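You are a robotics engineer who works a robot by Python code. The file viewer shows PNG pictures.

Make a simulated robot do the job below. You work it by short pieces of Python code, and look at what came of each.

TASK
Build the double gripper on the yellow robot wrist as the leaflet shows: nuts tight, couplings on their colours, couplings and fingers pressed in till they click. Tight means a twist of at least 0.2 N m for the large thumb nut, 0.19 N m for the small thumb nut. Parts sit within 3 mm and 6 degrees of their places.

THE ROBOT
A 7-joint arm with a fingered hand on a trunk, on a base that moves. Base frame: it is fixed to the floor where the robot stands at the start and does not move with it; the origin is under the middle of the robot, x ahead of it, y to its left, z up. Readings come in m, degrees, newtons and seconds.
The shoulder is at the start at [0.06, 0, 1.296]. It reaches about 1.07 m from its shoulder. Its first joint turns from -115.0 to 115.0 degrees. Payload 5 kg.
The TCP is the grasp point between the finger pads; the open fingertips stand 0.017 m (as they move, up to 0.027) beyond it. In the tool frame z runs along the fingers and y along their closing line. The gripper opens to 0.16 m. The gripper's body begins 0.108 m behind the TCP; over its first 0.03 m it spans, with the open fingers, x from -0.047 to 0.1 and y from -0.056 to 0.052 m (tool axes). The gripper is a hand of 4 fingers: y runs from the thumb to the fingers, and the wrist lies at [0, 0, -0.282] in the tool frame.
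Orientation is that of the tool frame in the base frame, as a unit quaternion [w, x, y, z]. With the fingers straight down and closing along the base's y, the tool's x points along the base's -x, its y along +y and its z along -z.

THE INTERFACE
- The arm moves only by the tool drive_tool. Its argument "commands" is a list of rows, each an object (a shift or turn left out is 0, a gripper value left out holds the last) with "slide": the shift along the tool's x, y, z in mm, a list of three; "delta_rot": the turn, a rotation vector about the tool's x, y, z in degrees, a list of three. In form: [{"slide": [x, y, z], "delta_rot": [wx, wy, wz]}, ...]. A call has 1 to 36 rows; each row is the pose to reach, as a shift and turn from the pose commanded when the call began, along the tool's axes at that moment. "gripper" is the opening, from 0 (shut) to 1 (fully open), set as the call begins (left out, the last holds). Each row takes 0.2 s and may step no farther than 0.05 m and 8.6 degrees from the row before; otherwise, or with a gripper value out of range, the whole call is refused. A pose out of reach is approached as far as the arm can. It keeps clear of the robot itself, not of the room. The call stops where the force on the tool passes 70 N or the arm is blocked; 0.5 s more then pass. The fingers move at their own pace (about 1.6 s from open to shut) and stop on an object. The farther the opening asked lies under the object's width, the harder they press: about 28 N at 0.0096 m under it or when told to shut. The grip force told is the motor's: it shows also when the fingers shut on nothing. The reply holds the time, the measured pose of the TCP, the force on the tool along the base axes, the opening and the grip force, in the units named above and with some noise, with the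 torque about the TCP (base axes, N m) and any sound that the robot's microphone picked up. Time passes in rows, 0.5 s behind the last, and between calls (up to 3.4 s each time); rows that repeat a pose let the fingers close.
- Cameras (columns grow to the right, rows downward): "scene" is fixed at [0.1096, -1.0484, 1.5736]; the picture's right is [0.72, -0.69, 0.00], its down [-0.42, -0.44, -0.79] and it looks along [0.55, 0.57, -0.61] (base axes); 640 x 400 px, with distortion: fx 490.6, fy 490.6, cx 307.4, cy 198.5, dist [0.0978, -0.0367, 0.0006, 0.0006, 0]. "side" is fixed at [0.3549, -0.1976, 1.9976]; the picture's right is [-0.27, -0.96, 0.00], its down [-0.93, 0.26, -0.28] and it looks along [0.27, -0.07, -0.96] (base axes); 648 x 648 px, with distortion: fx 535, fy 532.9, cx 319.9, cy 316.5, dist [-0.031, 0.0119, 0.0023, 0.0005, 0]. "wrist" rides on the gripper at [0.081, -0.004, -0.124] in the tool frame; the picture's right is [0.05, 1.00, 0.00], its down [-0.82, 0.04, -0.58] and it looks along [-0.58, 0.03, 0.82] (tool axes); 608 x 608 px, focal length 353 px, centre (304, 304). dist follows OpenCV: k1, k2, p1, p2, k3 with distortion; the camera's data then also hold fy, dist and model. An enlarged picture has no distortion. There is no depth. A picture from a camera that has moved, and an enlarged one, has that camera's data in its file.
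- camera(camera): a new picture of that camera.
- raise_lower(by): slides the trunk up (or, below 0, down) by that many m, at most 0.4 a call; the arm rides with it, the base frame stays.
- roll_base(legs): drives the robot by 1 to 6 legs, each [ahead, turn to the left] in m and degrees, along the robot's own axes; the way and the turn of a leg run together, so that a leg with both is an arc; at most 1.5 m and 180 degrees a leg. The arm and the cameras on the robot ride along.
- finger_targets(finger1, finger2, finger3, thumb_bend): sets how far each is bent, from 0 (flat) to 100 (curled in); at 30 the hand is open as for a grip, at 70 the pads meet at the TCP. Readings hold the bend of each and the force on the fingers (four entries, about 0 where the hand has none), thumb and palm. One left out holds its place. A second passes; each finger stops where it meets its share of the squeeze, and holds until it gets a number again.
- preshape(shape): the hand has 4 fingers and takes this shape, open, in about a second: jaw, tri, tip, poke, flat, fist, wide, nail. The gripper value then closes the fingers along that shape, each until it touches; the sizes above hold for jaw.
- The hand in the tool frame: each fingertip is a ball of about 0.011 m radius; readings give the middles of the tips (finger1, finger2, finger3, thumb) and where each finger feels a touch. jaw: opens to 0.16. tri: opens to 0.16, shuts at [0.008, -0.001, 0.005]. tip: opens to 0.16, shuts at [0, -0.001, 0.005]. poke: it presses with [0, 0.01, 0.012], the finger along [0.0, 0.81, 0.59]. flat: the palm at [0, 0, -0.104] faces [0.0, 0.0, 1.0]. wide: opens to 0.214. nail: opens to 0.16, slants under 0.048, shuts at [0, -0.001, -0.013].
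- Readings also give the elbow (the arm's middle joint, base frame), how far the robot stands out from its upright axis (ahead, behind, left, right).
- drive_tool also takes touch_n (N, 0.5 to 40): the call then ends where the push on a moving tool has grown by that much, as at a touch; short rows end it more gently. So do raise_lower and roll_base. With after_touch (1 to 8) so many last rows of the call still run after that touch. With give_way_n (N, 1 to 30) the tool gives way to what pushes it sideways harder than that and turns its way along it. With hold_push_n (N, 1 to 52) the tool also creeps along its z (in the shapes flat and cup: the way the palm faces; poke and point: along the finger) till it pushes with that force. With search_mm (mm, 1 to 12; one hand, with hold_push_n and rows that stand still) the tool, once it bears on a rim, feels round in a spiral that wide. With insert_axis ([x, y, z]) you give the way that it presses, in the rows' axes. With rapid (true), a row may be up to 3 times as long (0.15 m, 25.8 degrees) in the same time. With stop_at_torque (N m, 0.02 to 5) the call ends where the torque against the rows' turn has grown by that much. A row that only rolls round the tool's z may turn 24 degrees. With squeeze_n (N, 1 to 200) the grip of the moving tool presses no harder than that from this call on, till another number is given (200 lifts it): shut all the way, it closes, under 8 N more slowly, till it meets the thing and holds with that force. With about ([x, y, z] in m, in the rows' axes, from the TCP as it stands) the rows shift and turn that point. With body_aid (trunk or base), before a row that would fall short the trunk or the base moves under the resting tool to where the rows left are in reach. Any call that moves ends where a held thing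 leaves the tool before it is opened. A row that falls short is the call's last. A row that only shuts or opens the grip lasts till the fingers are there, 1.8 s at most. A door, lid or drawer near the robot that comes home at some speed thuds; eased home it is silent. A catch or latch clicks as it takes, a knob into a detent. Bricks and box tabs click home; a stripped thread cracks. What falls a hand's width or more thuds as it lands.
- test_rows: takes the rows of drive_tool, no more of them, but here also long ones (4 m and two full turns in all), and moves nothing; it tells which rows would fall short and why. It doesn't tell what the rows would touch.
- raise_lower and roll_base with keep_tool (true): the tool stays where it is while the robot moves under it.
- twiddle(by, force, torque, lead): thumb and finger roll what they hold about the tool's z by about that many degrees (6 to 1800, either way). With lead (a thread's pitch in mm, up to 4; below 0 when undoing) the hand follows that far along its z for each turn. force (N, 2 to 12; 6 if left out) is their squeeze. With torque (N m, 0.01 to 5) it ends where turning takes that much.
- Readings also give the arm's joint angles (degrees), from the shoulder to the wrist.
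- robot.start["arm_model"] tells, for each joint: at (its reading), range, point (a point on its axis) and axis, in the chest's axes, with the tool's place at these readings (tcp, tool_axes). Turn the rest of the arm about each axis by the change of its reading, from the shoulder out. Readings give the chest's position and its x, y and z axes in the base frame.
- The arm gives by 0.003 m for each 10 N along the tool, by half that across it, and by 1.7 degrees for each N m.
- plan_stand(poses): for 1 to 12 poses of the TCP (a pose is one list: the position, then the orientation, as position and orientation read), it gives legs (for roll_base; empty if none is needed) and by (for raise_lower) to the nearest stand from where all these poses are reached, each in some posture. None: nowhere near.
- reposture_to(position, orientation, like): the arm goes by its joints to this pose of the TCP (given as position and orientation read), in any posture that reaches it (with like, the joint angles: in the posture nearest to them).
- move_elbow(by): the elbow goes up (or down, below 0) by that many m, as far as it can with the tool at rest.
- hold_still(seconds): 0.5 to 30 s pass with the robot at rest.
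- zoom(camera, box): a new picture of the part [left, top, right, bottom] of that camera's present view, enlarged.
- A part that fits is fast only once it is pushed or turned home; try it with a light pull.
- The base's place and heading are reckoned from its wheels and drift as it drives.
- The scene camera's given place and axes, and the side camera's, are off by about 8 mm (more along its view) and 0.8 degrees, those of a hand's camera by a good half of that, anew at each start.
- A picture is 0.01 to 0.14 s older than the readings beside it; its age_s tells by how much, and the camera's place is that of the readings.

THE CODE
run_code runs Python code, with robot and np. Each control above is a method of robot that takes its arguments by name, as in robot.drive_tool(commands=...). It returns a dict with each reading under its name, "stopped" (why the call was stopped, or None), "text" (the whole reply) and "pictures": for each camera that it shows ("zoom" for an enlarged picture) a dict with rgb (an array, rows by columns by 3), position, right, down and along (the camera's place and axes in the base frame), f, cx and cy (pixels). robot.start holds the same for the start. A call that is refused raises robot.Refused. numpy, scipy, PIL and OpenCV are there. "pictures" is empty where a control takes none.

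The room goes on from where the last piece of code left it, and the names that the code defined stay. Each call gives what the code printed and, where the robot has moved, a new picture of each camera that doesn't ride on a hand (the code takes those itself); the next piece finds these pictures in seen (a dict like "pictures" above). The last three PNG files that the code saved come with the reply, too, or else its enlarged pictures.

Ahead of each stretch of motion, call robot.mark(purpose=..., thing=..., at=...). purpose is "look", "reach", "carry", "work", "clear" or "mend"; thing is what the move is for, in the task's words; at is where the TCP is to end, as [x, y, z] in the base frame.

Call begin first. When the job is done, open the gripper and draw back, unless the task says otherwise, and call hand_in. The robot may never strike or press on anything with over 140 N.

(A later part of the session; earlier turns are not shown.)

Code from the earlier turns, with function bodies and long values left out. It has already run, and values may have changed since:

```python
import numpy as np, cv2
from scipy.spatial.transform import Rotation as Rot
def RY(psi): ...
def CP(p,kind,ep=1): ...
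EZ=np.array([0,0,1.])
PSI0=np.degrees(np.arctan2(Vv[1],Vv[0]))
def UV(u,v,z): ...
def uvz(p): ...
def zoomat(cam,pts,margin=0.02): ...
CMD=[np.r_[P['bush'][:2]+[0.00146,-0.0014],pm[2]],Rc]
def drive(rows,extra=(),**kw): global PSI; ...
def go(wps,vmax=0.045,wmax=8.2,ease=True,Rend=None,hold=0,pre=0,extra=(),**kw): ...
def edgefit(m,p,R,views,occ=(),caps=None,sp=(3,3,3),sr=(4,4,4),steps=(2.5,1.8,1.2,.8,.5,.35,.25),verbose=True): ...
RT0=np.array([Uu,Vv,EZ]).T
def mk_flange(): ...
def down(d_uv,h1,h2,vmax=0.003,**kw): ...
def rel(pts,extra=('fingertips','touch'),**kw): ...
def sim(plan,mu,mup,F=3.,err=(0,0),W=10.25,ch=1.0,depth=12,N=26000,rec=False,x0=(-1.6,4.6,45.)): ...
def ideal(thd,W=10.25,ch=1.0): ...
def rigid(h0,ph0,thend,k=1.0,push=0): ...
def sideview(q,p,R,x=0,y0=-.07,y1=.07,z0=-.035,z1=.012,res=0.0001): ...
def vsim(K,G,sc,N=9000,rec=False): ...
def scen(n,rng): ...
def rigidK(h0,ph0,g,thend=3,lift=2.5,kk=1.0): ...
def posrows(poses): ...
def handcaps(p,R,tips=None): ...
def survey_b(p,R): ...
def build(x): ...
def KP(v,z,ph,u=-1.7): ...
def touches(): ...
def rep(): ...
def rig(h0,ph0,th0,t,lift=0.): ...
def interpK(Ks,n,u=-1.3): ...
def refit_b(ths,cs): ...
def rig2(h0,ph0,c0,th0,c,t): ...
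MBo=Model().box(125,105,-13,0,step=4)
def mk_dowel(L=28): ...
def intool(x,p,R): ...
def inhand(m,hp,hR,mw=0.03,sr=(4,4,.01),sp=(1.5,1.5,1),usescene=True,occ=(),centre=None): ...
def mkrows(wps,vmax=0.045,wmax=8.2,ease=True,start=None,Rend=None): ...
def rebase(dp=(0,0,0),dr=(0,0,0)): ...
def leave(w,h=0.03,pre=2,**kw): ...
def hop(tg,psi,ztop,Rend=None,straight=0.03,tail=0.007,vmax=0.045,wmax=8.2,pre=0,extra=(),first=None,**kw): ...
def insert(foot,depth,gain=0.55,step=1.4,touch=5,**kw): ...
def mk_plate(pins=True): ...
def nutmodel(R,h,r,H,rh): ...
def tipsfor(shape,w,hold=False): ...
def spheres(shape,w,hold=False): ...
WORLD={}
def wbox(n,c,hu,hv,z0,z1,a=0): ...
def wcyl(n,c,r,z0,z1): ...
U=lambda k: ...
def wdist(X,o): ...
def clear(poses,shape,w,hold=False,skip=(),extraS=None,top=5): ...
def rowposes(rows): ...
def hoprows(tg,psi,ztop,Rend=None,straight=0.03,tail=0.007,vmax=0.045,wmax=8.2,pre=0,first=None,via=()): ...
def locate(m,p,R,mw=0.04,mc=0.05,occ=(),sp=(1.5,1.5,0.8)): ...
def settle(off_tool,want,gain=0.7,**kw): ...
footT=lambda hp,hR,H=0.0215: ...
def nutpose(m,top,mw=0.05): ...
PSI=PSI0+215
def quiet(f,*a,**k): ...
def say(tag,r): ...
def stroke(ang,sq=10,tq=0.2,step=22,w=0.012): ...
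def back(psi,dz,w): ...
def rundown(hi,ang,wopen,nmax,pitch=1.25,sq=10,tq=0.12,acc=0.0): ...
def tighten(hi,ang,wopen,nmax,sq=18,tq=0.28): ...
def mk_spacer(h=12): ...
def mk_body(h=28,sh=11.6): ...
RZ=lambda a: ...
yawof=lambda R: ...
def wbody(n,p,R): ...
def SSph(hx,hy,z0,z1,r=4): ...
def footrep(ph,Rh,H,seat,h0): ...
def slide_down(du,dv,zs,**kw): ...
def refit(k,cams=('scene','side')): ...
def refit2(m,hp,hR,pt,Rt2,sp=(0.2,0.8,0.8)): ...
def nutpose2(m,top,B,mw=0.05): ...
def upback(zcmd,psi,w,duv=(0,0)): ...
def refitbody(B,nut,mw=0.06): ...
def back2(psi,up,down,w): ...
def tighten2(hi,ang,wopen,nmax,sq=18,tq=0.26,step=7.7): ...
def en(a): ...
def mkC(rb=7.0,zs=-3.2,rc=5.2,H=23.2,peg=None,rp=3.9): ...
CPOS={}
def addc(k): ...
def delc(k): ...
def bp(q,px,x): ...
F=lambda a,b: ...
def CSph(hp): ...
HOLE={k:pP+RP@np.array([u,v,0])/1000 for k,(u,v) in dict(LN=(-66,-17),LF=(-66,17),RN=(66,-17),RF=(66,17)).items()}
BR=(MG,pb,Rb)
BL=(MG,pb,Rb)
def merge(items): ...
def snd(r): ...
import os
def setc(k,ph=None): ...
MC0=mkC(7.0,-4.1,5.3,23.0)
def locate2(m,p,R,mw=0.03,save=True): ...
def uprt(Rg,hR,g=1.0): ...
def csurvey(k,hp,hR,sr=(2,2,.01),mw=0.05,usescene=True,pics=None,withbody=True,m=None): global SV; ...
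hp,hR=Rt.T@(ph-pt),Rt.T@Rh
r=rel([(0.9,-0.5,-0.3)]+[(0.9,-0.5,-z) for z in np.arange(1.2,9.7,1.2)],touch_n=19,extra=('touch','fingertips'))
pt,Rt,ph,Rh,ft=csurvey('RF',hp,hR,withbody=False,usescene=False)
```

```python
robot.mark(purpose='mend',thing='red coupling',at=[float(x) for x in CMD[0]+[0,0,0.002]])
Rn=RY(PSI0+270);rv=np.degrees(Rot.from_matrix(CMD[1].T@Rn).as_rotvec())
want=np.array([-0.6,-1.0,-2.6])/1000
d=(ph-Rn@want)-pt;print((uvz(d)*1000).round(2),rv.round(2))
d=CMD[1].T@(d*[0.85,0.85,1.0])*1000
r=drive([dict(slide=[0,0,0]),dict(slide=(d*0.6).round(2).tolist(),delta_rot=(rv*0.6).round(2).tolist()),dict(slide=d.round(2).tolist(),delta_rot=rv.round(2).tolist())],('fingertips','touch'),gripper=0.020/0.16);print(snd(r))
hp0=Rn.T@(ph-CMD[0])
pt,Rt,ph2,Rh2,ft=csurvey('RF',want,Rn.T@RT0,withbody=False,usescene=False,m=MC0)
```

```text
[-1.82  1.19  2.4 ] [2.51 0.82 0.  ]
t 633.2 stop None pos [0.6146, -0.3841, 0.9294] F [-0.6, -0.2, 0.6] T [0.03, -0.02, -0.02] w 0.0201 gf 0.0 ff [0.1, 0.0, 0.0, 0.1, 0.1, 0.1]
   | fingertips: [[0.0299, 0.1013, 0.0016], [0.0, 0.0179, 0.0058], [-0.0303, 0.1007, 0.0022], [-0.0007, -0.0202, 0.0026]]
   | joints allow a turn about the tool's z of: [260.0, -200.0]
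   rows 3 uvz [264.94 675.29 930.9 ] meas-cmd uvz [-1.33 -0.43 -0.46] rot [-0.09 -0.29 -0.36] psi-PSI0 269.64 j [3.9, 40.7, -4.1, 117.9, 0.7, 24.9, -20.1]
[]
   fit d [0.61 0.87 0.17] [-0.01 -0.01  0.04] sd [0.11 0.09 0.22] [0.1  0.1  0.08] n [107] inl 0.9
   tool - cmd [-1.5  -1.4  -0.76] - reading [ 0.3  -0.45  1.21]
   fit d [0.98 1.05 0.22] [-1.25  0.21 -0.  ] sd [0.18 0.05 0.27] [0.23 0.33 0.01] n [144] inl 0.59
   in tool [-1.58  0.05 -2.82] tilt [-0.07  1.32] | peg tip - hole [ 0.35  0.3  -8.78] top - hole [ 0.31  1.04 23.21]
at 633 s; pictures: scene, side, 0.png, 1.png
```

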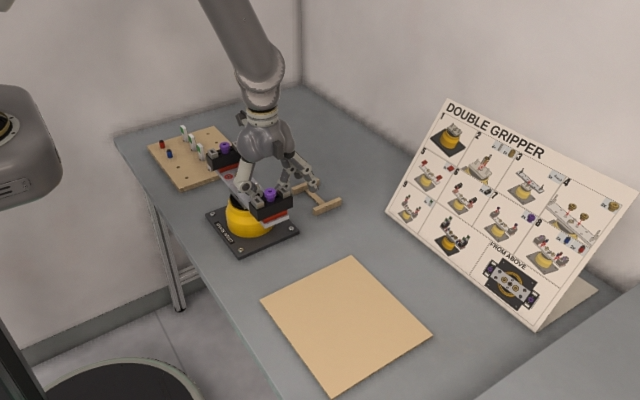

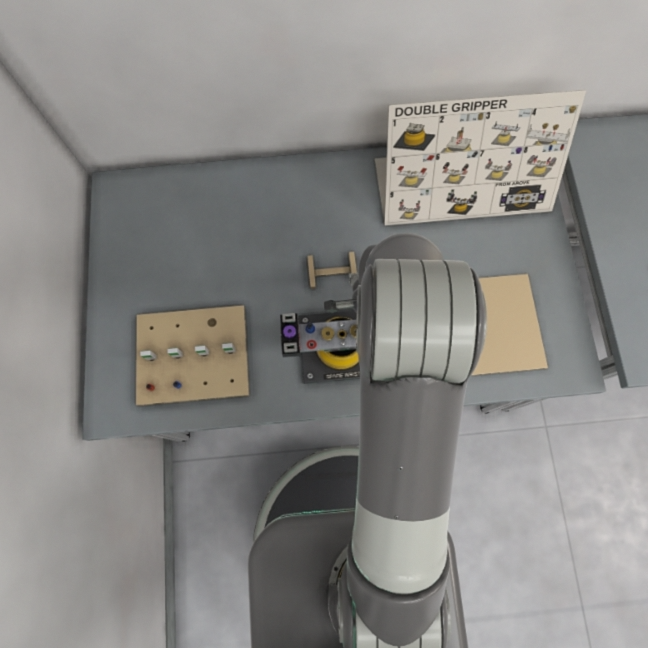

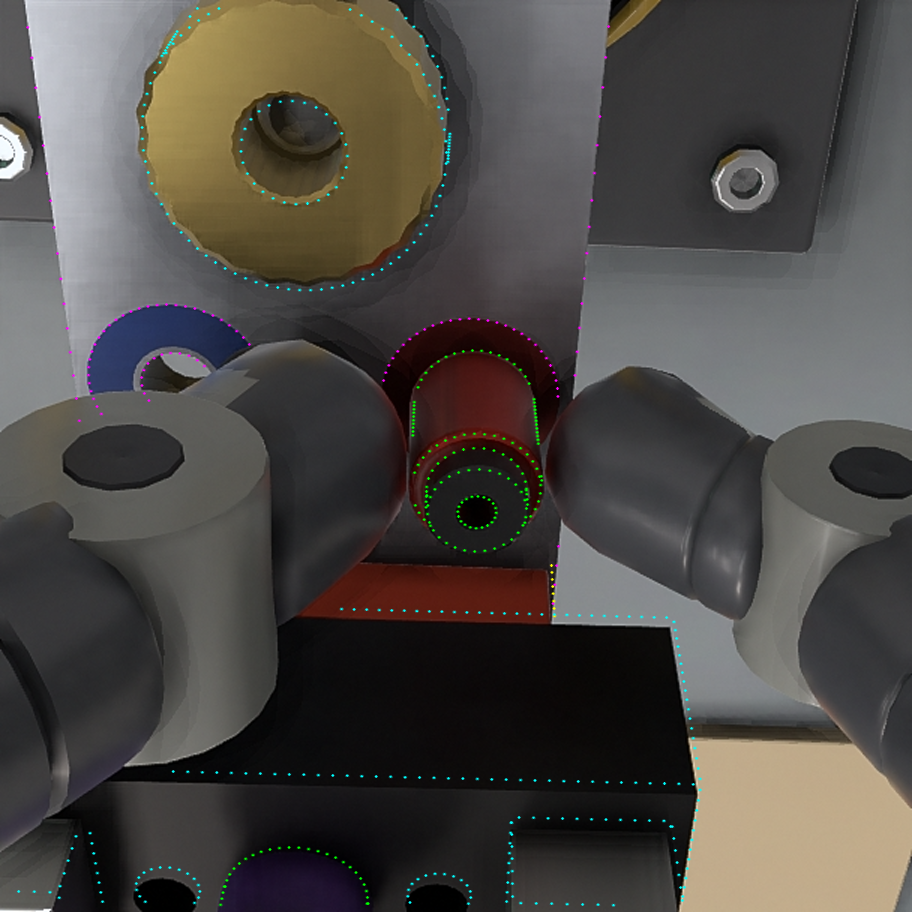

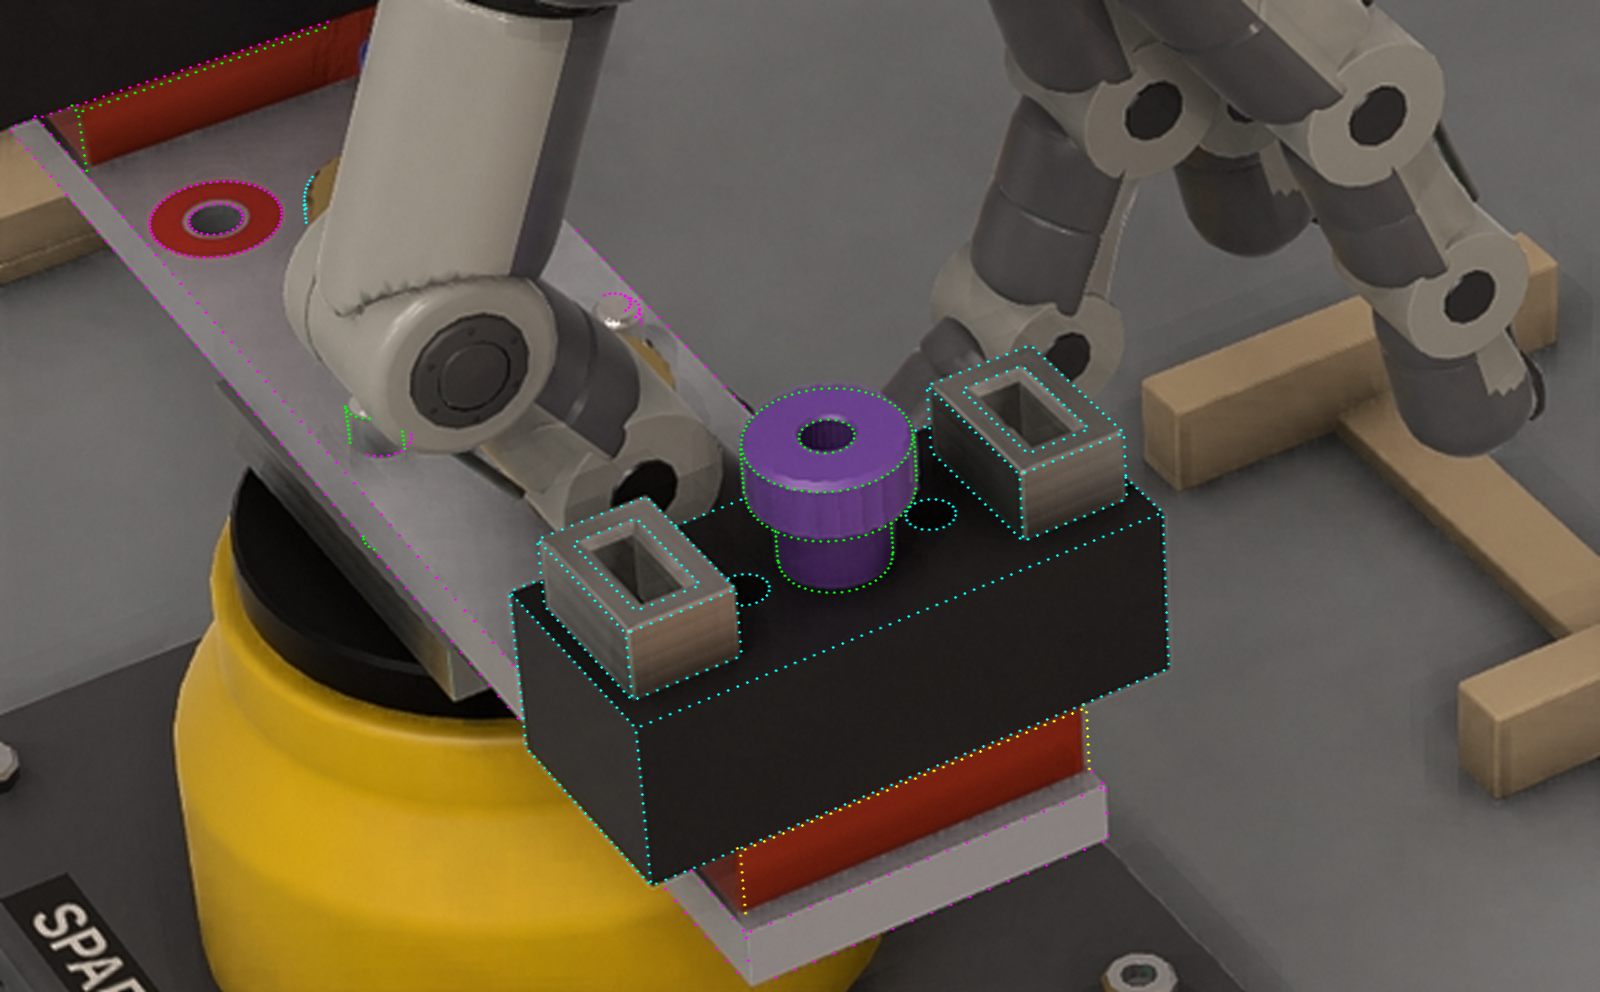

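```python
r=drive([dict(slide=[-0.5,0.6,0]),dict(slide=[-0.5,0.6,0])],('fingertips','touch'),gripper=0.0,squeeze_n=26)
r=rel([(0,-0.3,-z) for z in np.arange(1.3,12,1.3)],touch_n=22,extra=('touch','fingertips'));print(snd(r))
hp,hR=Rt.T@(ph2-pt),Rt.T@Rh2
pt,Rt,ph,Rh,ft=csurvey('RF',hp+[0.0005,-0.0006,-0.0005],hR,withbody=False,usescene=False,m=MC0)
```

```text
t 634.8 stop None pos [0.6146, -0.3848, 0.9276] F [-0.8, 0.0, -0.2] T [-0.01, -0.03, -0.01] w 0.0117 gf 25.8 ff [0.1, 21.9, 0.0, 0.0, 22.4, 0.0]
   | fingertips: [[0.0301, 0.1056, -0.0009], [0.0005, 0.0134, 0.0053], [-0.0305, 0.1038, -0.0005], [-0.0005, -0.0172, 0.0026]]
   | touch: [-, [-0.0005, 0.0076, 0.0045], -, [0.0006, -0.008, 0.0044]]
   | joints allow a turn about the tool's z of: [260.0, -200.0]
   rows 2 uvz [265.79 673.51 928.75] meas-cmd uvz [-0.98 -2.82 -2.62] rot [-0.07 -0.11 -0.44] psi-PSI0 269.56 j [4.0, 40.8, -4.0, 117.9, 0.7, 24.9, -20.2]
t 637.1 stop stopped in row 9: the force on the tool changed by as much as was asked; the commanded pose now lies on the row's line, as far along as the tool got pos [0.615, -0.385, 0.9277] F [-1.3, 1.5, 3.9] T [0.03, 0.07, 0.0] w 0.0119 gf 25.9 ff [0.0, 24.6, 0.0, 0.1, 27.2, 0.1]
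   | fingertips: [[0.0301, 0.0947, 0.0043], [0.0005, 0.0134, 0.0053], [-0.0299, 0.0939, 0.0046], [-0.0005, -0.0159, 0.0033]]
   | touch: [-, [0.0004, 0.0069, 0.0051], -, [0.0016, -0.0085, 0.0043]]
   | joints allow a turn about the tool's z of: [260.0, -200.0]
   | heard: snap
   | stopped in row 9: the force on the tool changed by as much as was asked; the commanded pose now lies on the row's line, as far along as the tool got
   rows 9 uvz [266.26 674.66 928.86] meas-cmd uvz [-0.51 -1.37  0.01] rot [-0.04 -0.18 -0.43] psi-PSI0 269.57 j [4.1, 41.0, -4.0, 117.7, 0.7, 25.0, -20.2]
   cmd moved [ 0.   -0.3  -2.52] reading uvz [265.3 675.3 927.7]
['heard: snap']
   fit d [-0.14  0.93 -0.24] [-0.01 -0.    0.02] sd [0.11 0.09 0.22] [0.1  0.1  0.09] n [110] inl 0.85
   tool - cmd [-0.6  -1.3   0.07] - reading [ 0.89 -0.61  1.22]
   fit d [0.68 1.23 0.09] [ 0.13 -2.07  0.  ] sd [0.19 0.07 0.29] [1.64 1.4  0.01] n [61] inl 0.59
   in tool [-1.76  0.68 -3.38] tilt [-2.04  1.17] | peg tip - hole [ 3.04  1.42 -9.9 ] top - hole [ 1.9   2.07 22.07]
at 637 s; pictures: scene, side, 0.png, 1.png
```

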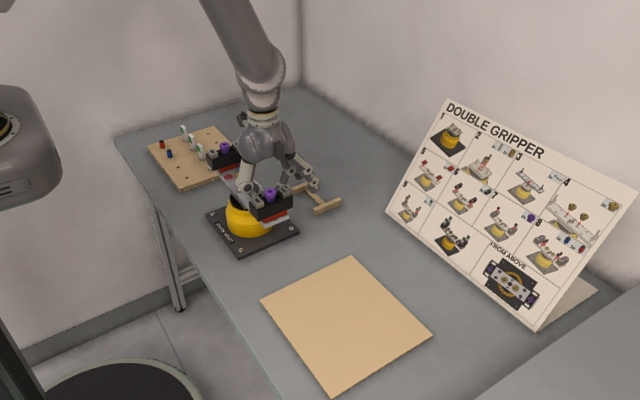

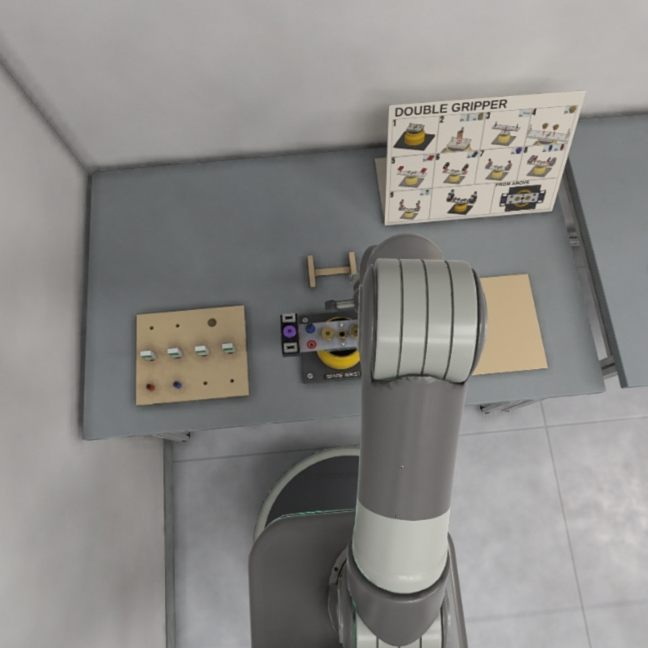

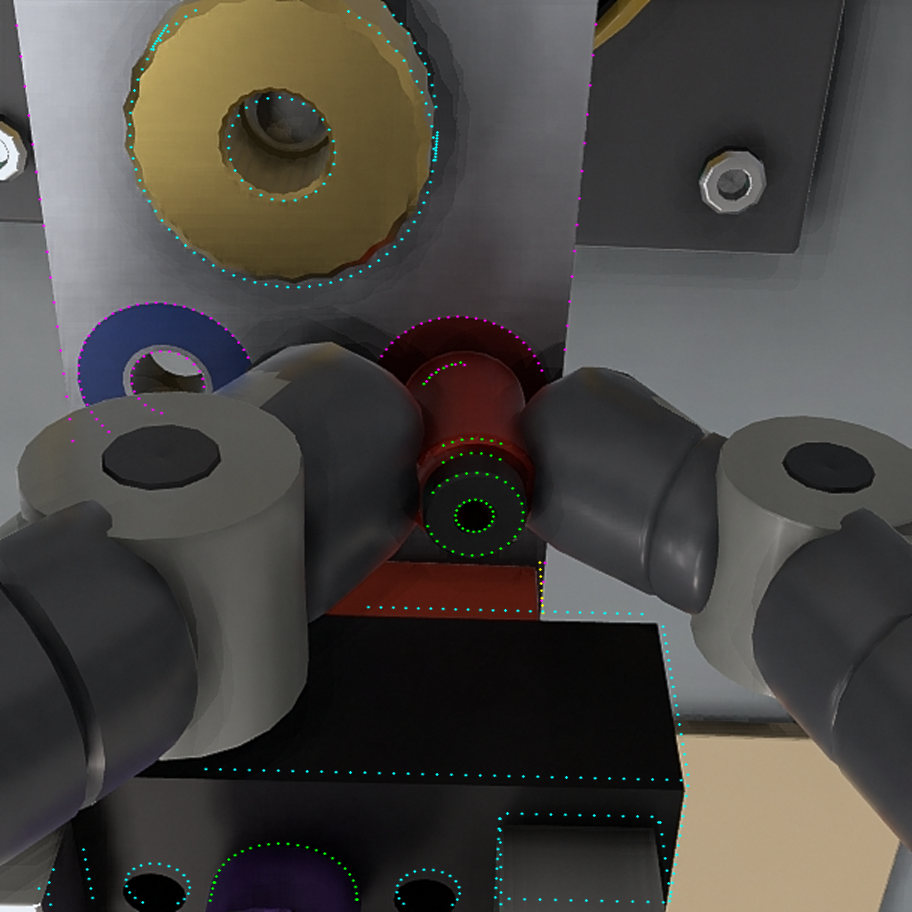

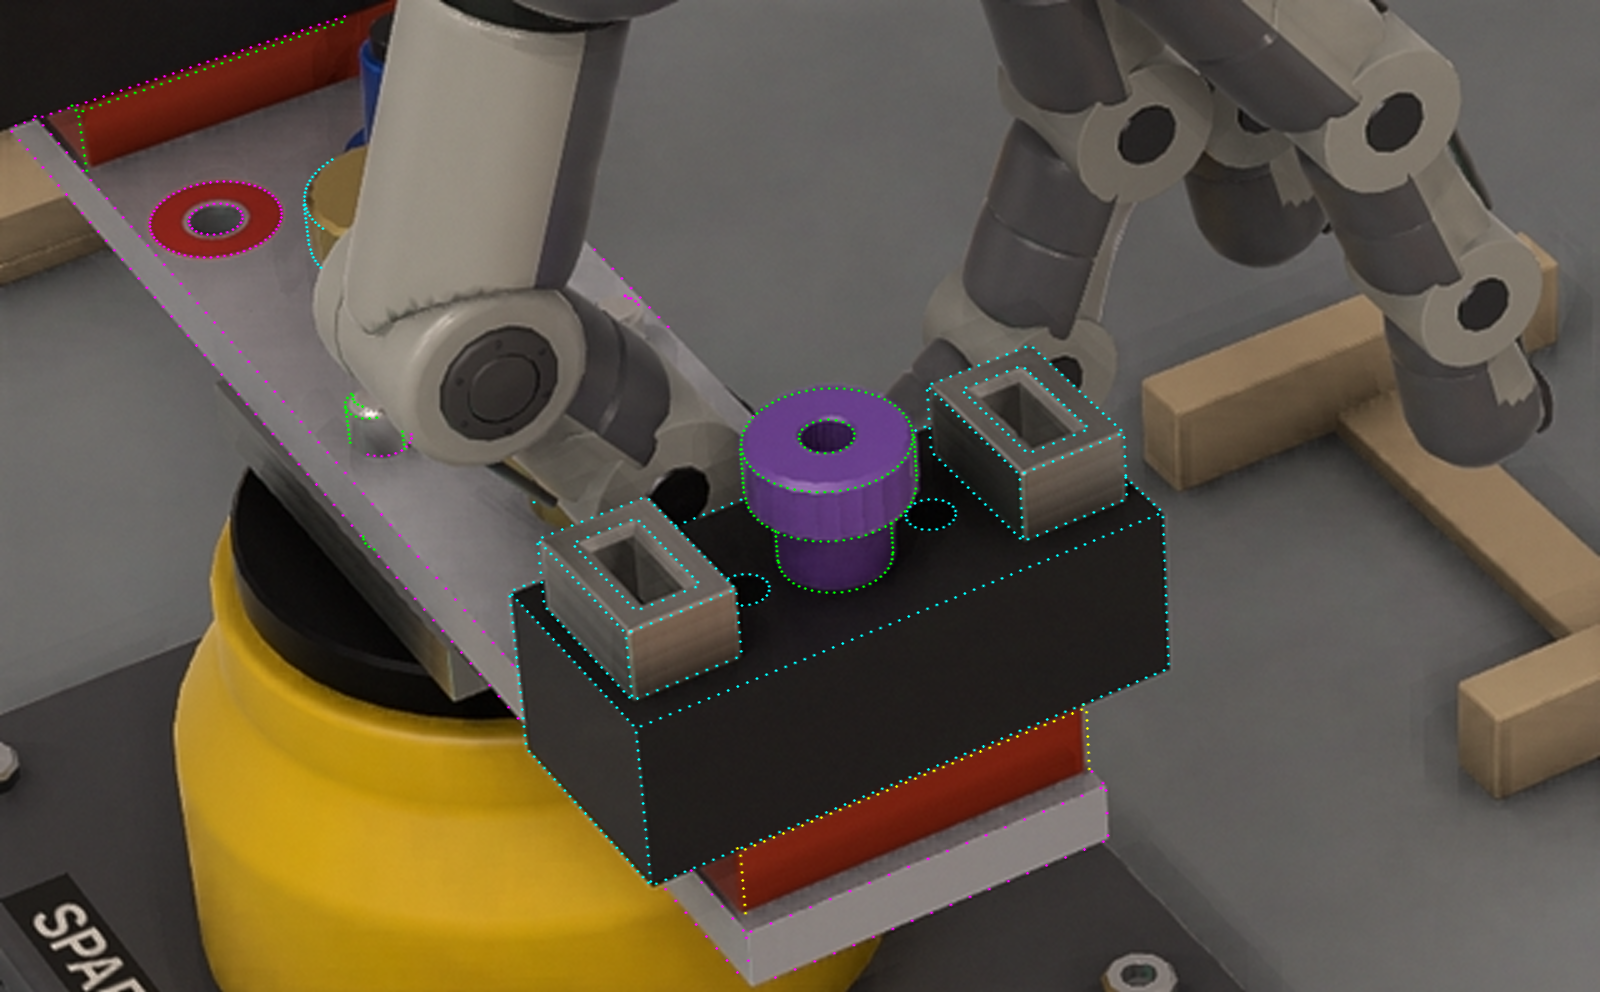

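```python
robot.mark(purpose='work',thing='red coupling',at=[float(x) for x in CMD[0]+[0,0,0.003]])
r=rel([(-0.5,-0.6,1.8)]+[(-0.7,-0.8,3.3)]*3,extra=('mean force','touch'));print(snd(r))
pt,Rt,ph,Rh,ft=csurvey('RF',np.array([-0.0008,0.0,-0.004]),CMD[1].T@RT0,withbody=False,usescene=False,m=MC0)
```

```text
t 637.9 stop None pos [0.6133, -0.3859, 0.9286] F [2.3, -0.9, -0.7] T [-0.01, -0.05, -0.02] w 0.0121 gf 26.2 ff [0.1, 24.7, 0.0, 0.1, 21.5, 0.0]
   | mean force: [2.61, -0.57, 0.09]
   | touch: [-, [-0.0002, 0.0067, 0.0049], -, [0.0002, -0.007, 0.0029]]
   | joints allow a turn about the tool's z of: [260.0, -200.0]
   rows 4 uvz [266.64 672.61 929.79] meas-cmd uvz [ 0.58 -2.62 -2.35] rot [ 0.13 -0.2  -0.47] psi-PSI0 269.53 j [4.1, 40.7, -3.9, 118.1, 0.8, 24.5, -20.1]
   cmd moved [-0.7 -0.8  3.3] reading uvz [266.5 673.8 928.6]
[]
   fit d [0.49 0.52 1.17] [-0.01 -0.01 -0.03] sd [0.12 0.09 0.23] [0.1  0.1  0.09] n [96] inl 0.91
   tool - cmd [-0.3  -1.18 -2.56] - reading [-0.7   0.21  0.99]
   fit d [0.11 0.35 0.07] [-1.71  1.23 -0.  ] sd [0.19 0.06 0.28] [0.43 0.34 0.01] n [88] inl 0.53
   in tool [-0.91  0.35 -4.07] tilt [1.06 1.57] | peg tip - hole [ 0.06  0.17 -8.55] top - hole [ 0.65  1.05 23.43]
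at 638 s; pictures: scene, side, 0.png, 1.png
```

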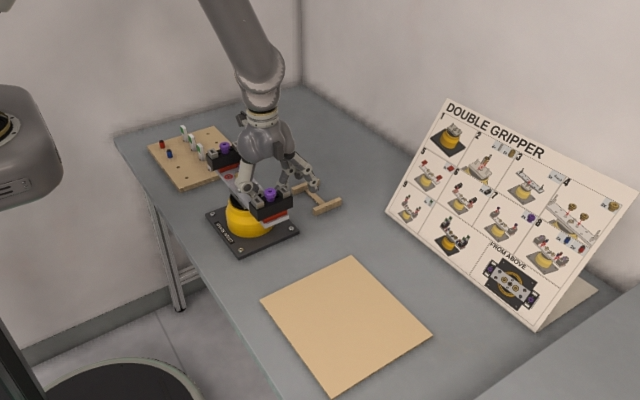

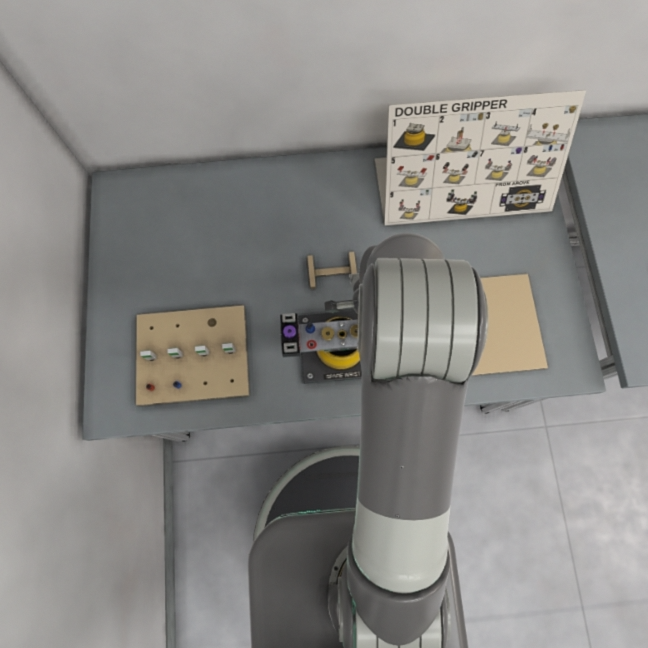

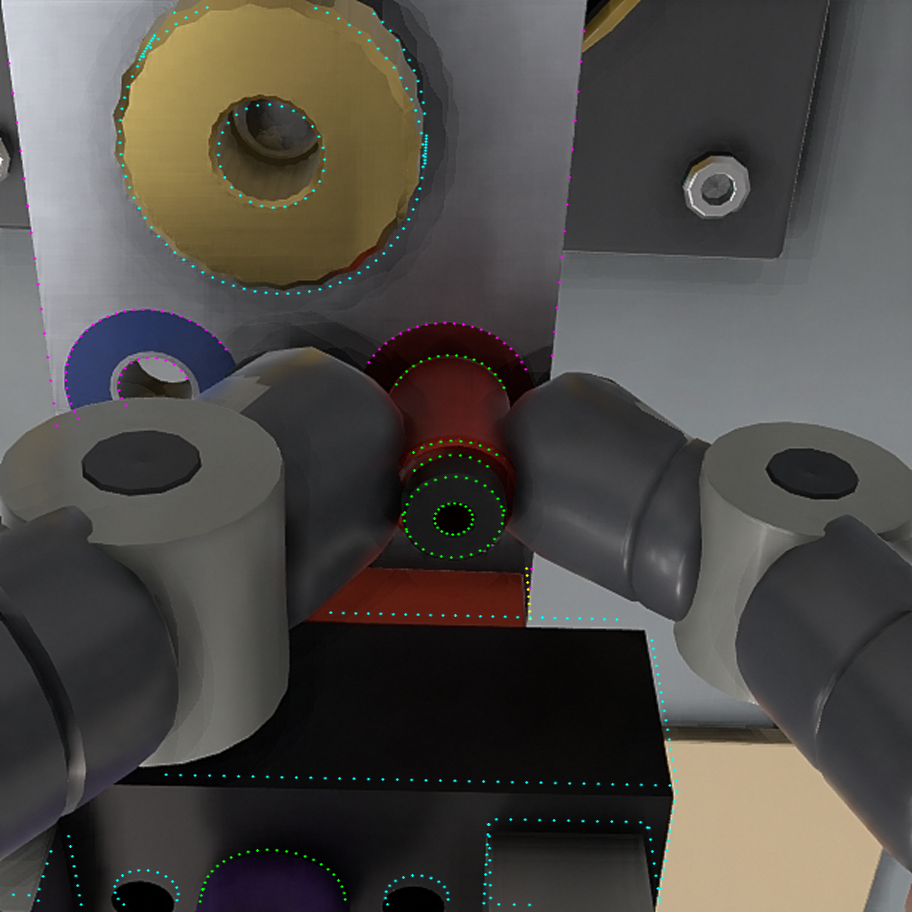

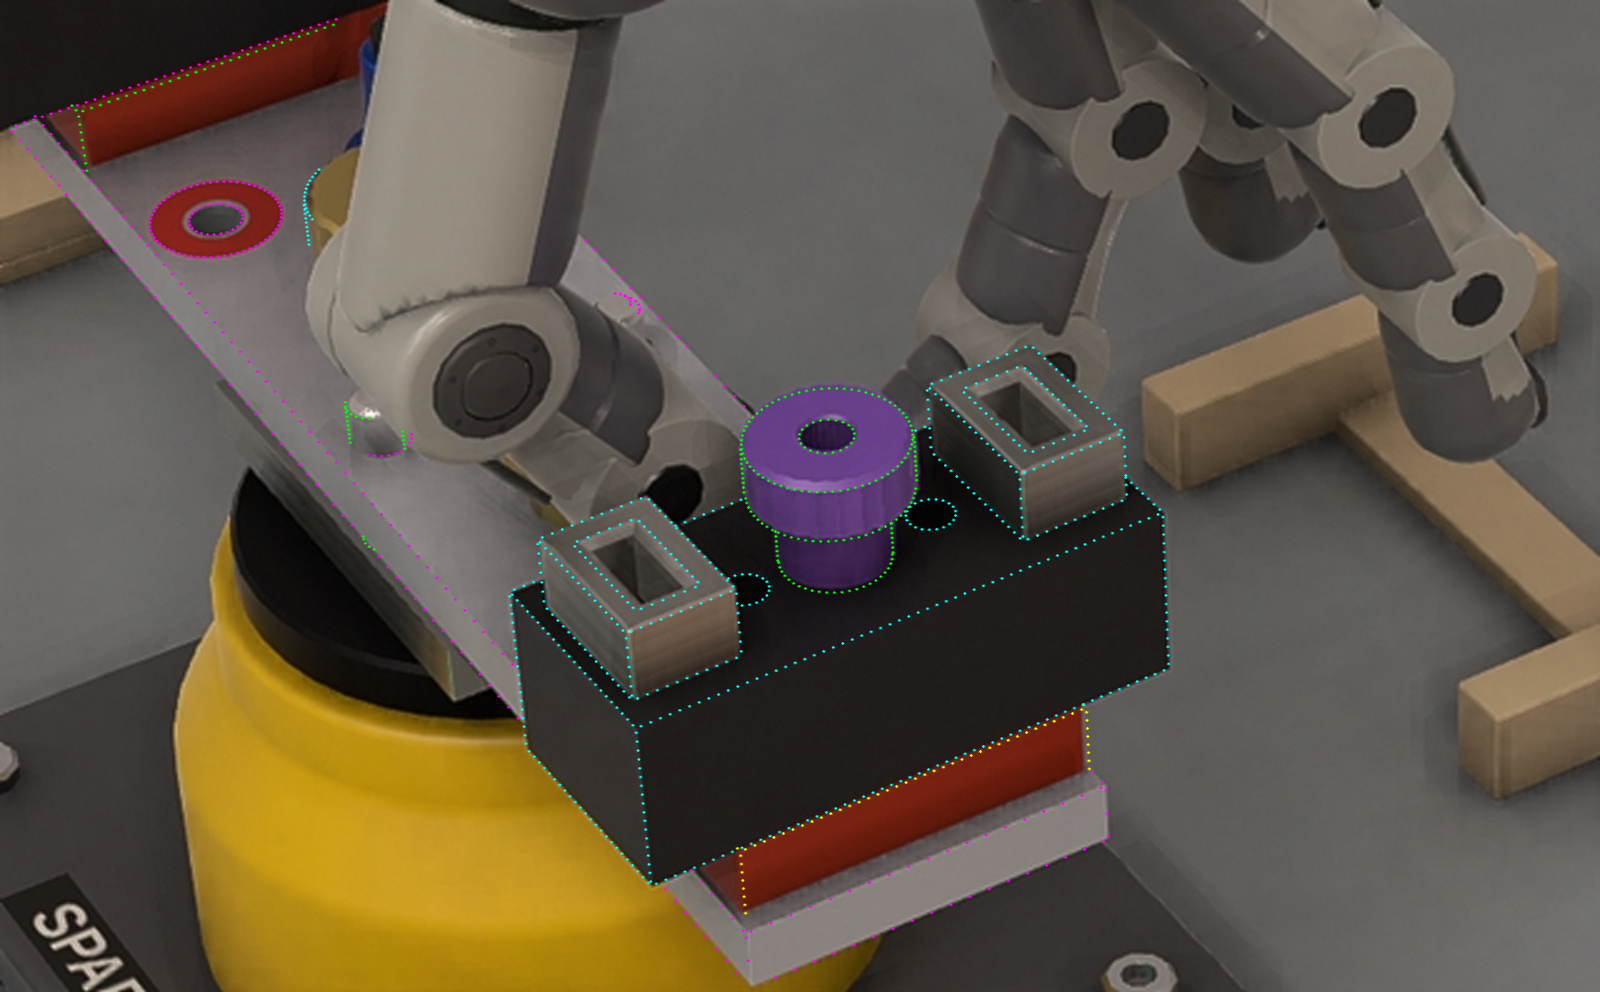

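```python
r=rel([(0,0.4,1.5)]*3,extra=('mean force','touch'));print(snd(r))
pt,Rt,ph,Rh,ft=csurvey('RF',Rt.T@(ph-pt),Rt.T@Rh,withbody=False,usescene=False,m=MC0)
for f in('0.png','1.png'): os.remove(f)
```

```text
t 638.6 stop None pos [0.6137, -0.3859, 0.929] F [1.0, -0.3, -2.3] T [0.0, -0.06, 0.03] w 0.012 gf 25.8 ff [0.1, 23.2, 0.0, 0.1, 21.6, 0.1]
   | mean force: [1.21, -0.47, -2.28]
   | touch: [-, [-0.0004, 0.0085, 0.0043], -, [0.0007, -0.0067, 0.0035]]
   | joints allow a turn about the tool's z of: [260.0, -200.0]
   rows 3 uvz [266.64 672.92 930.08] meas-cmd uvz [ 0.58 -2.71 -3.56] rot [ 0.05 -0.2  -0.48] psi-PSI0 269.52 j [4.1, 40.7, -4.0, 118.0, 0.7, 24.7, -20.1]
   cmd moved [-0.   0.4  1.5] reading uvz [266.4 674.2 929. ]
[]
   fit d [0.51 0.57 1.78] [-0.01 -0.02 -0.02] sd [0.11 0.09 0.23] [0.1  0.1  0.09] n [98] inl 0.9
   tool - cmd [-0.35 -1.24 -3.73] - reading [-0.68  0.16  0.92]
   fit d [-0.06  0.01 -0.01] [-0.89  0.16  0.  ] sd [0.2  0.06 0.28] [0.43 0.34 0.01] n [88] inl 0.57
   in tool [-0.85  0.36 -4.06] tilt [1.23 2.54] | peg tip - hole [-0.15 -0.01 -8.2 ] top - hole [ 0.54  1.4  23.76]
at 639 s; pictures: scene, side, 1459_zoom.png, 1460_zoom.png
```

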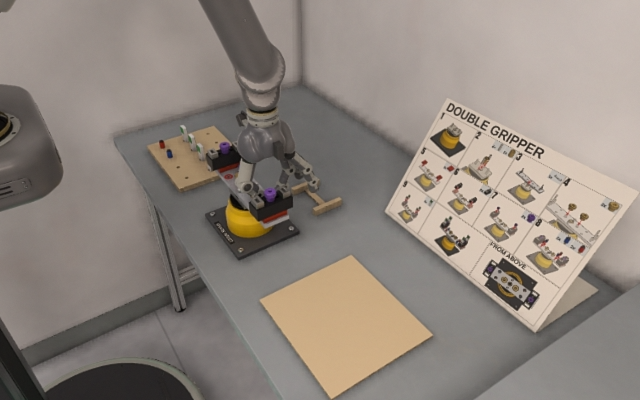

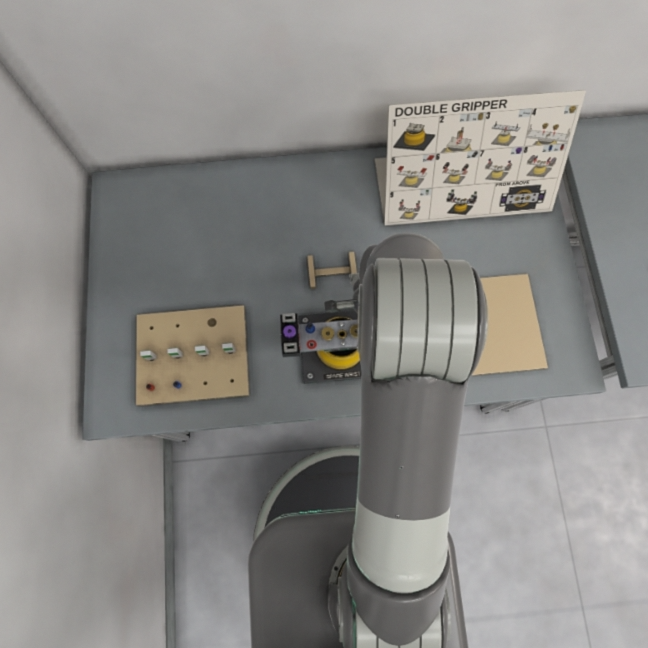

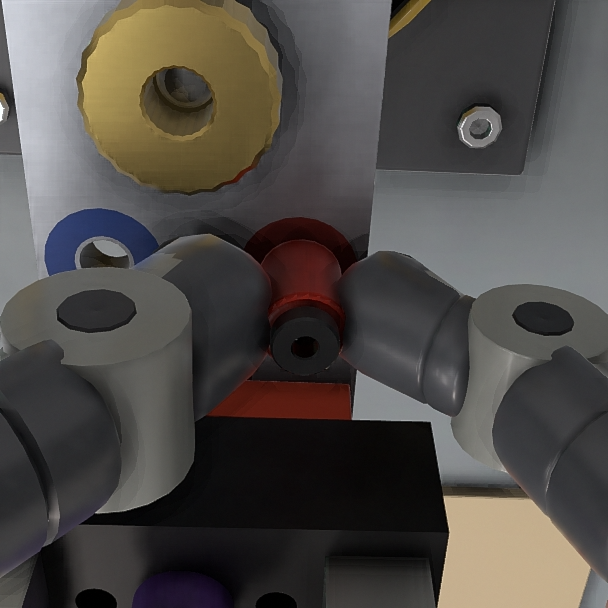

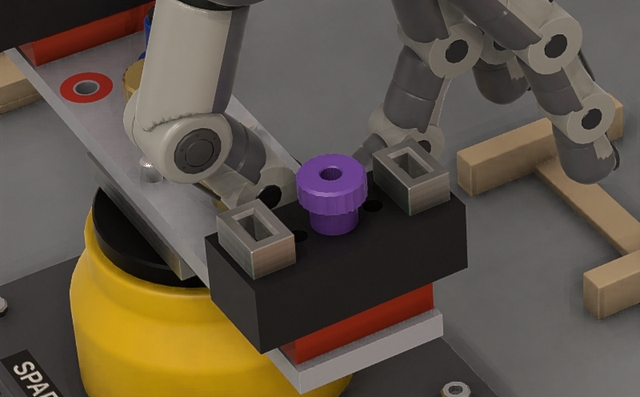

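```python
setc('RF')
up_=CMD[0]+[0,0,0.045]
robot.mark(purpose='clear',thing='red coupling',at=[float(x) for x in up_])
r=go([(up_,PSI)],vmax=0.02,pre=1,gripper=0.027/0.16,squeeze_n=16)
def handpts(o):
    """surface points of the pinch (tool frame, mm); o = outward travel of each digit from the hold on 14 mm"""
    out={}
    def caps(a,b,r,rx=None):
        a,b=np.array(a,float),np.array(b,float);g=np.random.RandomState(0).randn(260,3);g/=np.linalg.norm(g,axis=1)[:,None];g=g*[rx or r,r,r]
        return np.concatenate([a+(b-a)*s+g for s in np.linspace(0,1,7)])
    def disc(c,r,hw):
        t=np.linspace(0,2*np.pi,40);return np.concatenate([np.c_[np.full(40,x),c[0]+r*np.cos(t),c[1]+r*np.sin(t)] for x in np.linspace(-hw,hw,7)])
    def nail(a,b,hw):
        return np.array([[x*hw*(1 if s<0.7 else 0.85 if s<0.9 else 0.6),a[0]+(b[0]-a[0])*s,a[1]+(b[1]-a[1])*s] for s in np.linspace(0,1,6) for x in(-1,-.5,0,.5,1)])
    dz=min(o,3)/3*0.9
    out['f']=np.r_[caps((0,14+o,5.2+dz),(0,33.5+o,-9.6),10),disc((33.5+o,-9.6),10.3,11.5),caps((0,33.5+o,-9.6),(0,49.3+o*.8,-46.3),10.5),disc((49.3+o*.8,-46.3),12,12.5)]
    out['fn']=nail((21+o,13+dz),(10.5+o,18+dz),7)
    out['t']=np.r_[caps((0,-17.3-o,2.8+dz),(0,-30.1-o,-16.2),12,12.5),disc((-30.1-o,-16.2),12.5,14),caps((0,-30.1-o,-16.2),(0,-55-o*.8,-52),13),disc((-55-o*.8,-52),15,17)]
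    out['tn']=nail((-28-o,13+dz),(-19.9-o,17.6+dz),8)
    return out
def att(psi,th,ph_):
    """heading, finger side raised by th, wrist leaned toward tool +x by ph_"""
    return RY(psi)@Rot.from_rotvec(np.radians([0,-ph_,0])).as_matrix()@Rot.from_rotvec(np.radians([-th,0,0])).as_matrix()
def tcp_for(base,R,hmax=17.6):
    c=np.array([-0.6,-1.0,4.0]);hs=[(R@(np.array(b)-c))[2] for b in((0,14,5.2),(0,-17.3,2.8))]
    return base+np.array([0,0,hmax-max(hs)])/1000-R@c/1000,np.array(hs)+hmax-max(hs)
HP={o:handpts(o) for o in(0,3.3,7)}
def cl2(p,R,o,names):
    res={}
    for k,X in HP[o].items():
        W=(p*1000+X@R.T)@RT0
        for n in names: res[k+':'+n]=float(wdist(W,WORLD[n]).min())
    return res
for B,nm in((BL,'bL'),(BR,'bR')): wbody(nm,B[1]+(UV(0.9,-0.3,0.6)/1000 if nm=='bR' else 0),B[2])
print(att(PSI0+270,10,0)[:,1].round(2),uvz(-att(PSI0+270,0,10)[:,2]).round(2))
k='LN';s=-1
for th in(2,4,6):
  for ph_ in(0,10,20):
    for be in(15,20,25,30):
        R=att(PSI0+270+s*be,th,s*ph_);names=['CLF','CLFt','bL','bLsN','nutL','plate']
        p0,hs=tcp_for(HOLE[k],R)
        nb=min(((p0*1000+HP[7][q]@R.T)[:,2].min()-HOLE[k][2]*1000) for q in('tn','fn'))
        a=cl2(p0,R,0,names);b=cl2(p0+[0,0,0.0035],R,3.3,names)
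        f=lambda d:' '.join('%s %.1f'%x for x in sorted(d.items(),key=lambda x:x[1])[:2])
        print(th,ph_,be,'h',hs.round(1),'board %.1f'%nb,'| seat',f(a),'| release',f(b))
```

```text
t 641.2 stop None pos [0.6153, -0.3853, 0.9773] F [0.6, -0.2, 0.0] T [0.0, 0.02, 0.03] w 0.0274 gf 0.1 ff [0.0, 0.0, 0.0, 0.0, 0.0, 0.0]
   | joints allow a turn about the tool's z of: [280.0, -200.0]
   rows 7 uvz [266.56 674.89 977.08] meas-cmd uvz [ 0.49 -0.74 -1.56] rot [-0.04 -0.2  -0.45] psi-PSI0 269.55 j [3.1, 34.5, -5.1, 118.9, -1.7, 31.0, -21.0]
[ 0.97 -0.18  0.17] [-0.17  0.    0.98]
2 0 15 h [16.3 17.6] board 1.6 | seat f:CLFt -2.6 f:CLF -1.9 | release f:CLFt -2.5 f:CLF -1.5
2 0 20 h [16.3 17.6] board 1.6 | seat f:CLFt -1.9 f:CLF -1.1 | release f:CLFt -1.5 f:CLF -0.8
2 0 25 h [16.3 17.6] board 1.6 | seat t:bL -1.5 f:CLFt -1.5 | release t:bL -1.3 f:CLF -0.2
2 0 30 h [16.3 17.6] board 1.6 | seat t:bL -3.5 f:CLFt -0.3 | release t:bL -3.5 f:nutL 0.8
2 10 15 h [16.3 17.6] board 1.0 | seat f:CLFt -1.9 f:CLF -1.2 | release f:CLFt -1.7 f:CLF -1.5
2 10 20 h [16.3 17.6] board 1.0 | seat f:CLFt -0.8 f:CLF -0.6 | release f:CLFt -0.8 f:CLF -0.6
2 10 25 h [16.3 17.6] board 1.0 | seat f:nutL -0.4 t:bL -0.3 | release t:bL -0.6 fn:CLF 0.4
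2 10 30 h [16.3 17.6] board 1.0 | seat t:bL -2.2 f:nutL -1.6 | release t:bL -2.9 f:nutL 0.4
2 20 15 h [16.4 17.6] board 0.9 | seat f:CLFt -1.2 f:CLF -1.1 | release f:CLFt -1.7 f:CLF -1.4
2 20 20 h [16.4 17.6] board 0.9 | seat f:CLF 0.1 f:CLFt 0.2 | release f:CLFt -0.6 f:CLF -0.6
2 20 25 h [16.4 17.6] board 0.9 | seat f:nutL -1.1 t:bL 1.1 | release fn:CLF -0.4 f:CLF 0.3
2 20 30 h [16.4 17.6] board 0.9 | seat f:nutL -3.2 t:bL -1.3 | release t:bL -1.4 f:nutL -0.2
4 0 15 h [17.4 17.6] board 1.3 | seat f:CLFt -1.5 f:CLF -0.9 | release f:CLFt -1.7 f:CLF -1.1
4 0 20 h [17.4 17.6] board 1.3 | seat f:CLFt -1.0 f:CLF -0.1 | release f:CLFt -0.6 f:CLF -0.3
4 0 25 h [17.4 17.6] board 1.3 | seat t:bL -1.6 f:CLFt 0.2 | release t:bL -1.3 f:CLFt 0.7
4 0 30 h [17.4 17.6] board 1.3 | seat t:bL -3.6 f:CLFt 0.4 | release t:bL -3.4 t:bLsN 0.8
4 10 15 h [17.4 17.6] board 0.7 | seat f:CLFt -1.3 f:CLF -0.9 | release f:CLFt -1.7 f:CLF -0.8
4 10 20 h [17.4 17.6] board 0.7 | seat f:CLFt 0.0 f:CLF 0.0 | release f:CLFt -0.6 fn:CLF -0.4
4 10 25 h [17.4 17.6] board 0.7 | seat t:bL -0.5 f:nutL 0.2 | release t:bL -0.5 fn:CLF 0.3
4 10 30 h [17.4 17.6] board 0.7 | seat t:bL -2.5 f:nutL 0.1 | release t:bL -2.8 f:nutL 0.6
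4 20 15 h [17.4 17.6] board 0.6 | seat f:CLFt -0.8 f:CLF -0.5 | release f:CLFt -1.0 f:CLF -1.0
4 20 20 h [17.4 17.6] board 0.6 | seat f:CLF 0.4 f:CLFt 0.7 | release fn:CLF -0.7 f:CLFt -0.1
4 20 25 h [17.4 17.6] board 0.6 | seat f:nutL -1.1 t:bL 1.0 | release fn:CLF -0.4 t:bL 0.4
4 20 30 h [17.4 17.6] board 0.6 | seat f:nutL -2.1 t:bL -1.3 | release t:bL -1.8 tn:bL -0.2
6 0 15 h [17.6 16.7] board 0.1 | seat f:CLFt -1.4 f:CLF -0.9 | release f:CLFt -1.6 f:CLF -0.7
6 0 20 h [17.6 16.7] board 0.1 | seat f:CLFt -0.4 f:CLF -0.0 | release f:CLFt -0.6 f:CLF -0.4
6 0 25 h [17.6 16.7] board 0.1 | seat t:bL -1.7 f:CLFt 0.8 | release t:bL -1.4 f:CLF 0.9
6 0 30 h [17.6 16.7] board 0.1 | seat t:bL -3.7 t:bLsN 0.7 | release t:bL -3.3 t:bLsN 0.9
6 10 15 h [17.6 16.7] board -0.5 | seat f:CLFt -1.0 f:CLF -0.4 | release f:CLFt -1.0 f:CLF -0.9
6 10 20 h [17.6 16.7] board -0.5 | seat f:CLFt 0.2 f:CLF 0.3 | release fn:CLF -0.6 f:CLFt -0.3
6 10 25 h [17.6 16.7] board -0.5 | seat t:bL -0.8 f:nutL 1.0 | release t:bL -0.5 fn:CLF 0.2
6 10 30 h [17.6 16.7] board -0.5 | seat t:bL -2.8 f:nutL 0.4 | release t:bL -2.8 f:nutL 0.9
6 20 15 h [17.6 16.8] board -0.5 | seat f:CLFt -0.4 f:CLF -0.2 | release f:CLFt -0.8 f:CLF -0.4
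6 20 20 h [17.6 16.8] board -0.5 | seat f:nutL 0.6 f:CLF 1.0 | release fn:CLF -0.9 f:CLF 0.1
6 20 25 h [17.6 16.8] board -0.5 | seat f:nutL -1.1 t:bL 0.5 | release fn:CLF -0.4 t:bL 0.2
6 20 30 h [17.6 16.8] board -0.5 | seat t:bL -1.5 f:nutL -1.3 | release t:bL -2.1 f:nutL -0.0
at 641 s; pictures: scene, side
```

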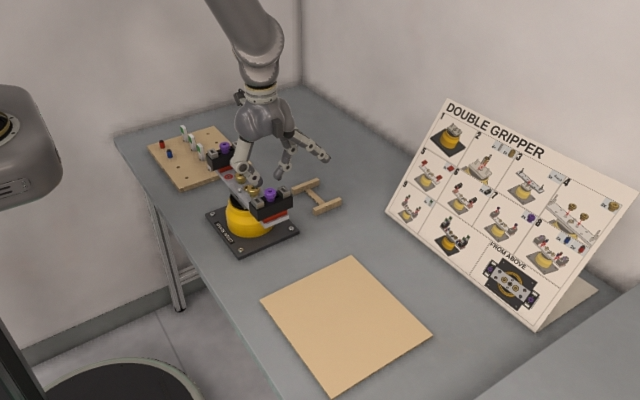

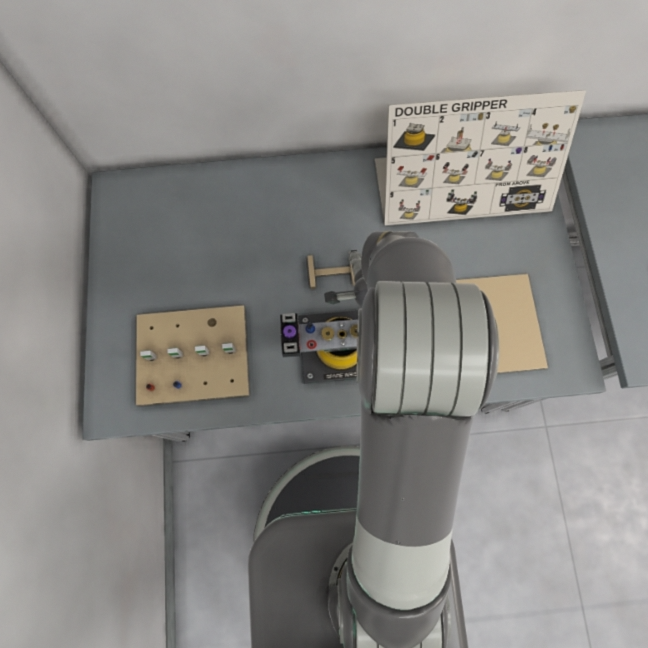

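```python
n='c2'
zc=zoomat('scene',[CPOS[n]],0.02);vc=CP(zc,'scene')
for q in('c1','c2'): edgefit(MC0,CPOS[q],RT0,[vc],[],[],sp=(1.5,1.5,0.05),sr=(.01,.01,.01))
TH,PH=3.65,8
def want_top(R,h=17.2): return np.array([-0.6,-0.9,5.0])+(23-h)*(R.T@EZ)
for ps in(176,182,188):
    Rg=att(PSI0+ps,TH,PH);pos=CPOS[n]-Rg@want_top(Rg)/1000
    print(ps,clear([(pos,Rg)],'tip',0.014,hold=True,skip=(n,),top=3),clear([(pos,Rg)],'tip',0.027,hold=False,skip=(n,),top=3))
psi=PSI0+182;Rg=att(psi,TH,PH);tg=CPOS[n]-Rg@want_top(Rg)/1000;hov=tg+[0,0,0.0075]
rows=hoprows(hov,psi,1.02,Rend=Rg)
c2=clear(rowposes(rows),'tip',0.027,top=6);print(len(rows),c2)
print(robot.test_rows(commands=rows)['text'][:40]);print(MBo.add,MBo.sub,[ (a.mean(0).round(0).tolist(),len(a)) for a in MBo.pts])
```

```text
fit d [ 0.16 -0.01 -0.  ] [-0.  0.  0.] sd [0.2  0.09 0.05] [0.01 0.01 0.01] n [169] inl 0.79
   fit d [ 0.12 -0.03 -0.  ] [0. 0. 0.] sd [0.2  0.09 0.05] [0.01 0.01 0.01] n [170] inl 0.72
176 [('board', (1.6, 'nail3', 0)), ('c1', (10.7, 'th1', 0)), ('table', (14.8, 'nail3', 0))] [('board', (1.2, 'nail3', 0)), ('c1', (5.4, 'th1', 0)), ('table', (14.4, 'nail3', 0))]
182 [('board', (1.6, 'nail3', 0)), ('c1', (10.0, 'th1', 0)), ('table', (14.8, 'nail3', 0))] [('board', (1.2, 'nail3', 0)), ('c1', (4.5, 'th1', 0)), ('f4', (12.4, 'f10', 0))]
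188 [('board', (1.6, 'nail3', 0)), ('f3', (6.2, 'f11', 0)), ('c1', (9.9, 'th1', 0))] [('f4', (0.8, 'f10', 0)), ('board', (1.2, 'nail3', 0)), ('c1', (4.5, 'th1', 0))]
20 [('c2', (4.5, 'th0', 60)), ('board', (8.7, 'nail3', 60)), ('c1', (9.9, 'th0', 60)), ('f4', (13.8, 'f10', 60)), ('nR', (15.5, 'th0', 0)), ('bRsF', (18.2, 'f20', 0))]
every row is in reach
fingertips at the 
[('b', (125, 105), -13, 0, (0, 0))] [] [([0.0, -105.0, -13.0], 62), ([125.0, -0.0, -13.0], 52), ([-0.0, 105.0, -13.0], 62), ([-125.0, 0.0, -13.0], 52), ([0.0, -105.0, 0.0], 62), ([125.0, -0.0, 0.0], 52), ([-0.0, 105.0, 0.0], 62), ([-125.0, 0.0, 0.0], 52), ([-125.0, -105.0, -6.0], 3), ([-125.0, 105.0, -6.0], 3), ([125.0, -105.0, -6.0], 3), ([125.0, 105.0, -6.0], 3)]
at 641 s; pictures: scene, side, 1466_zoom.png
```

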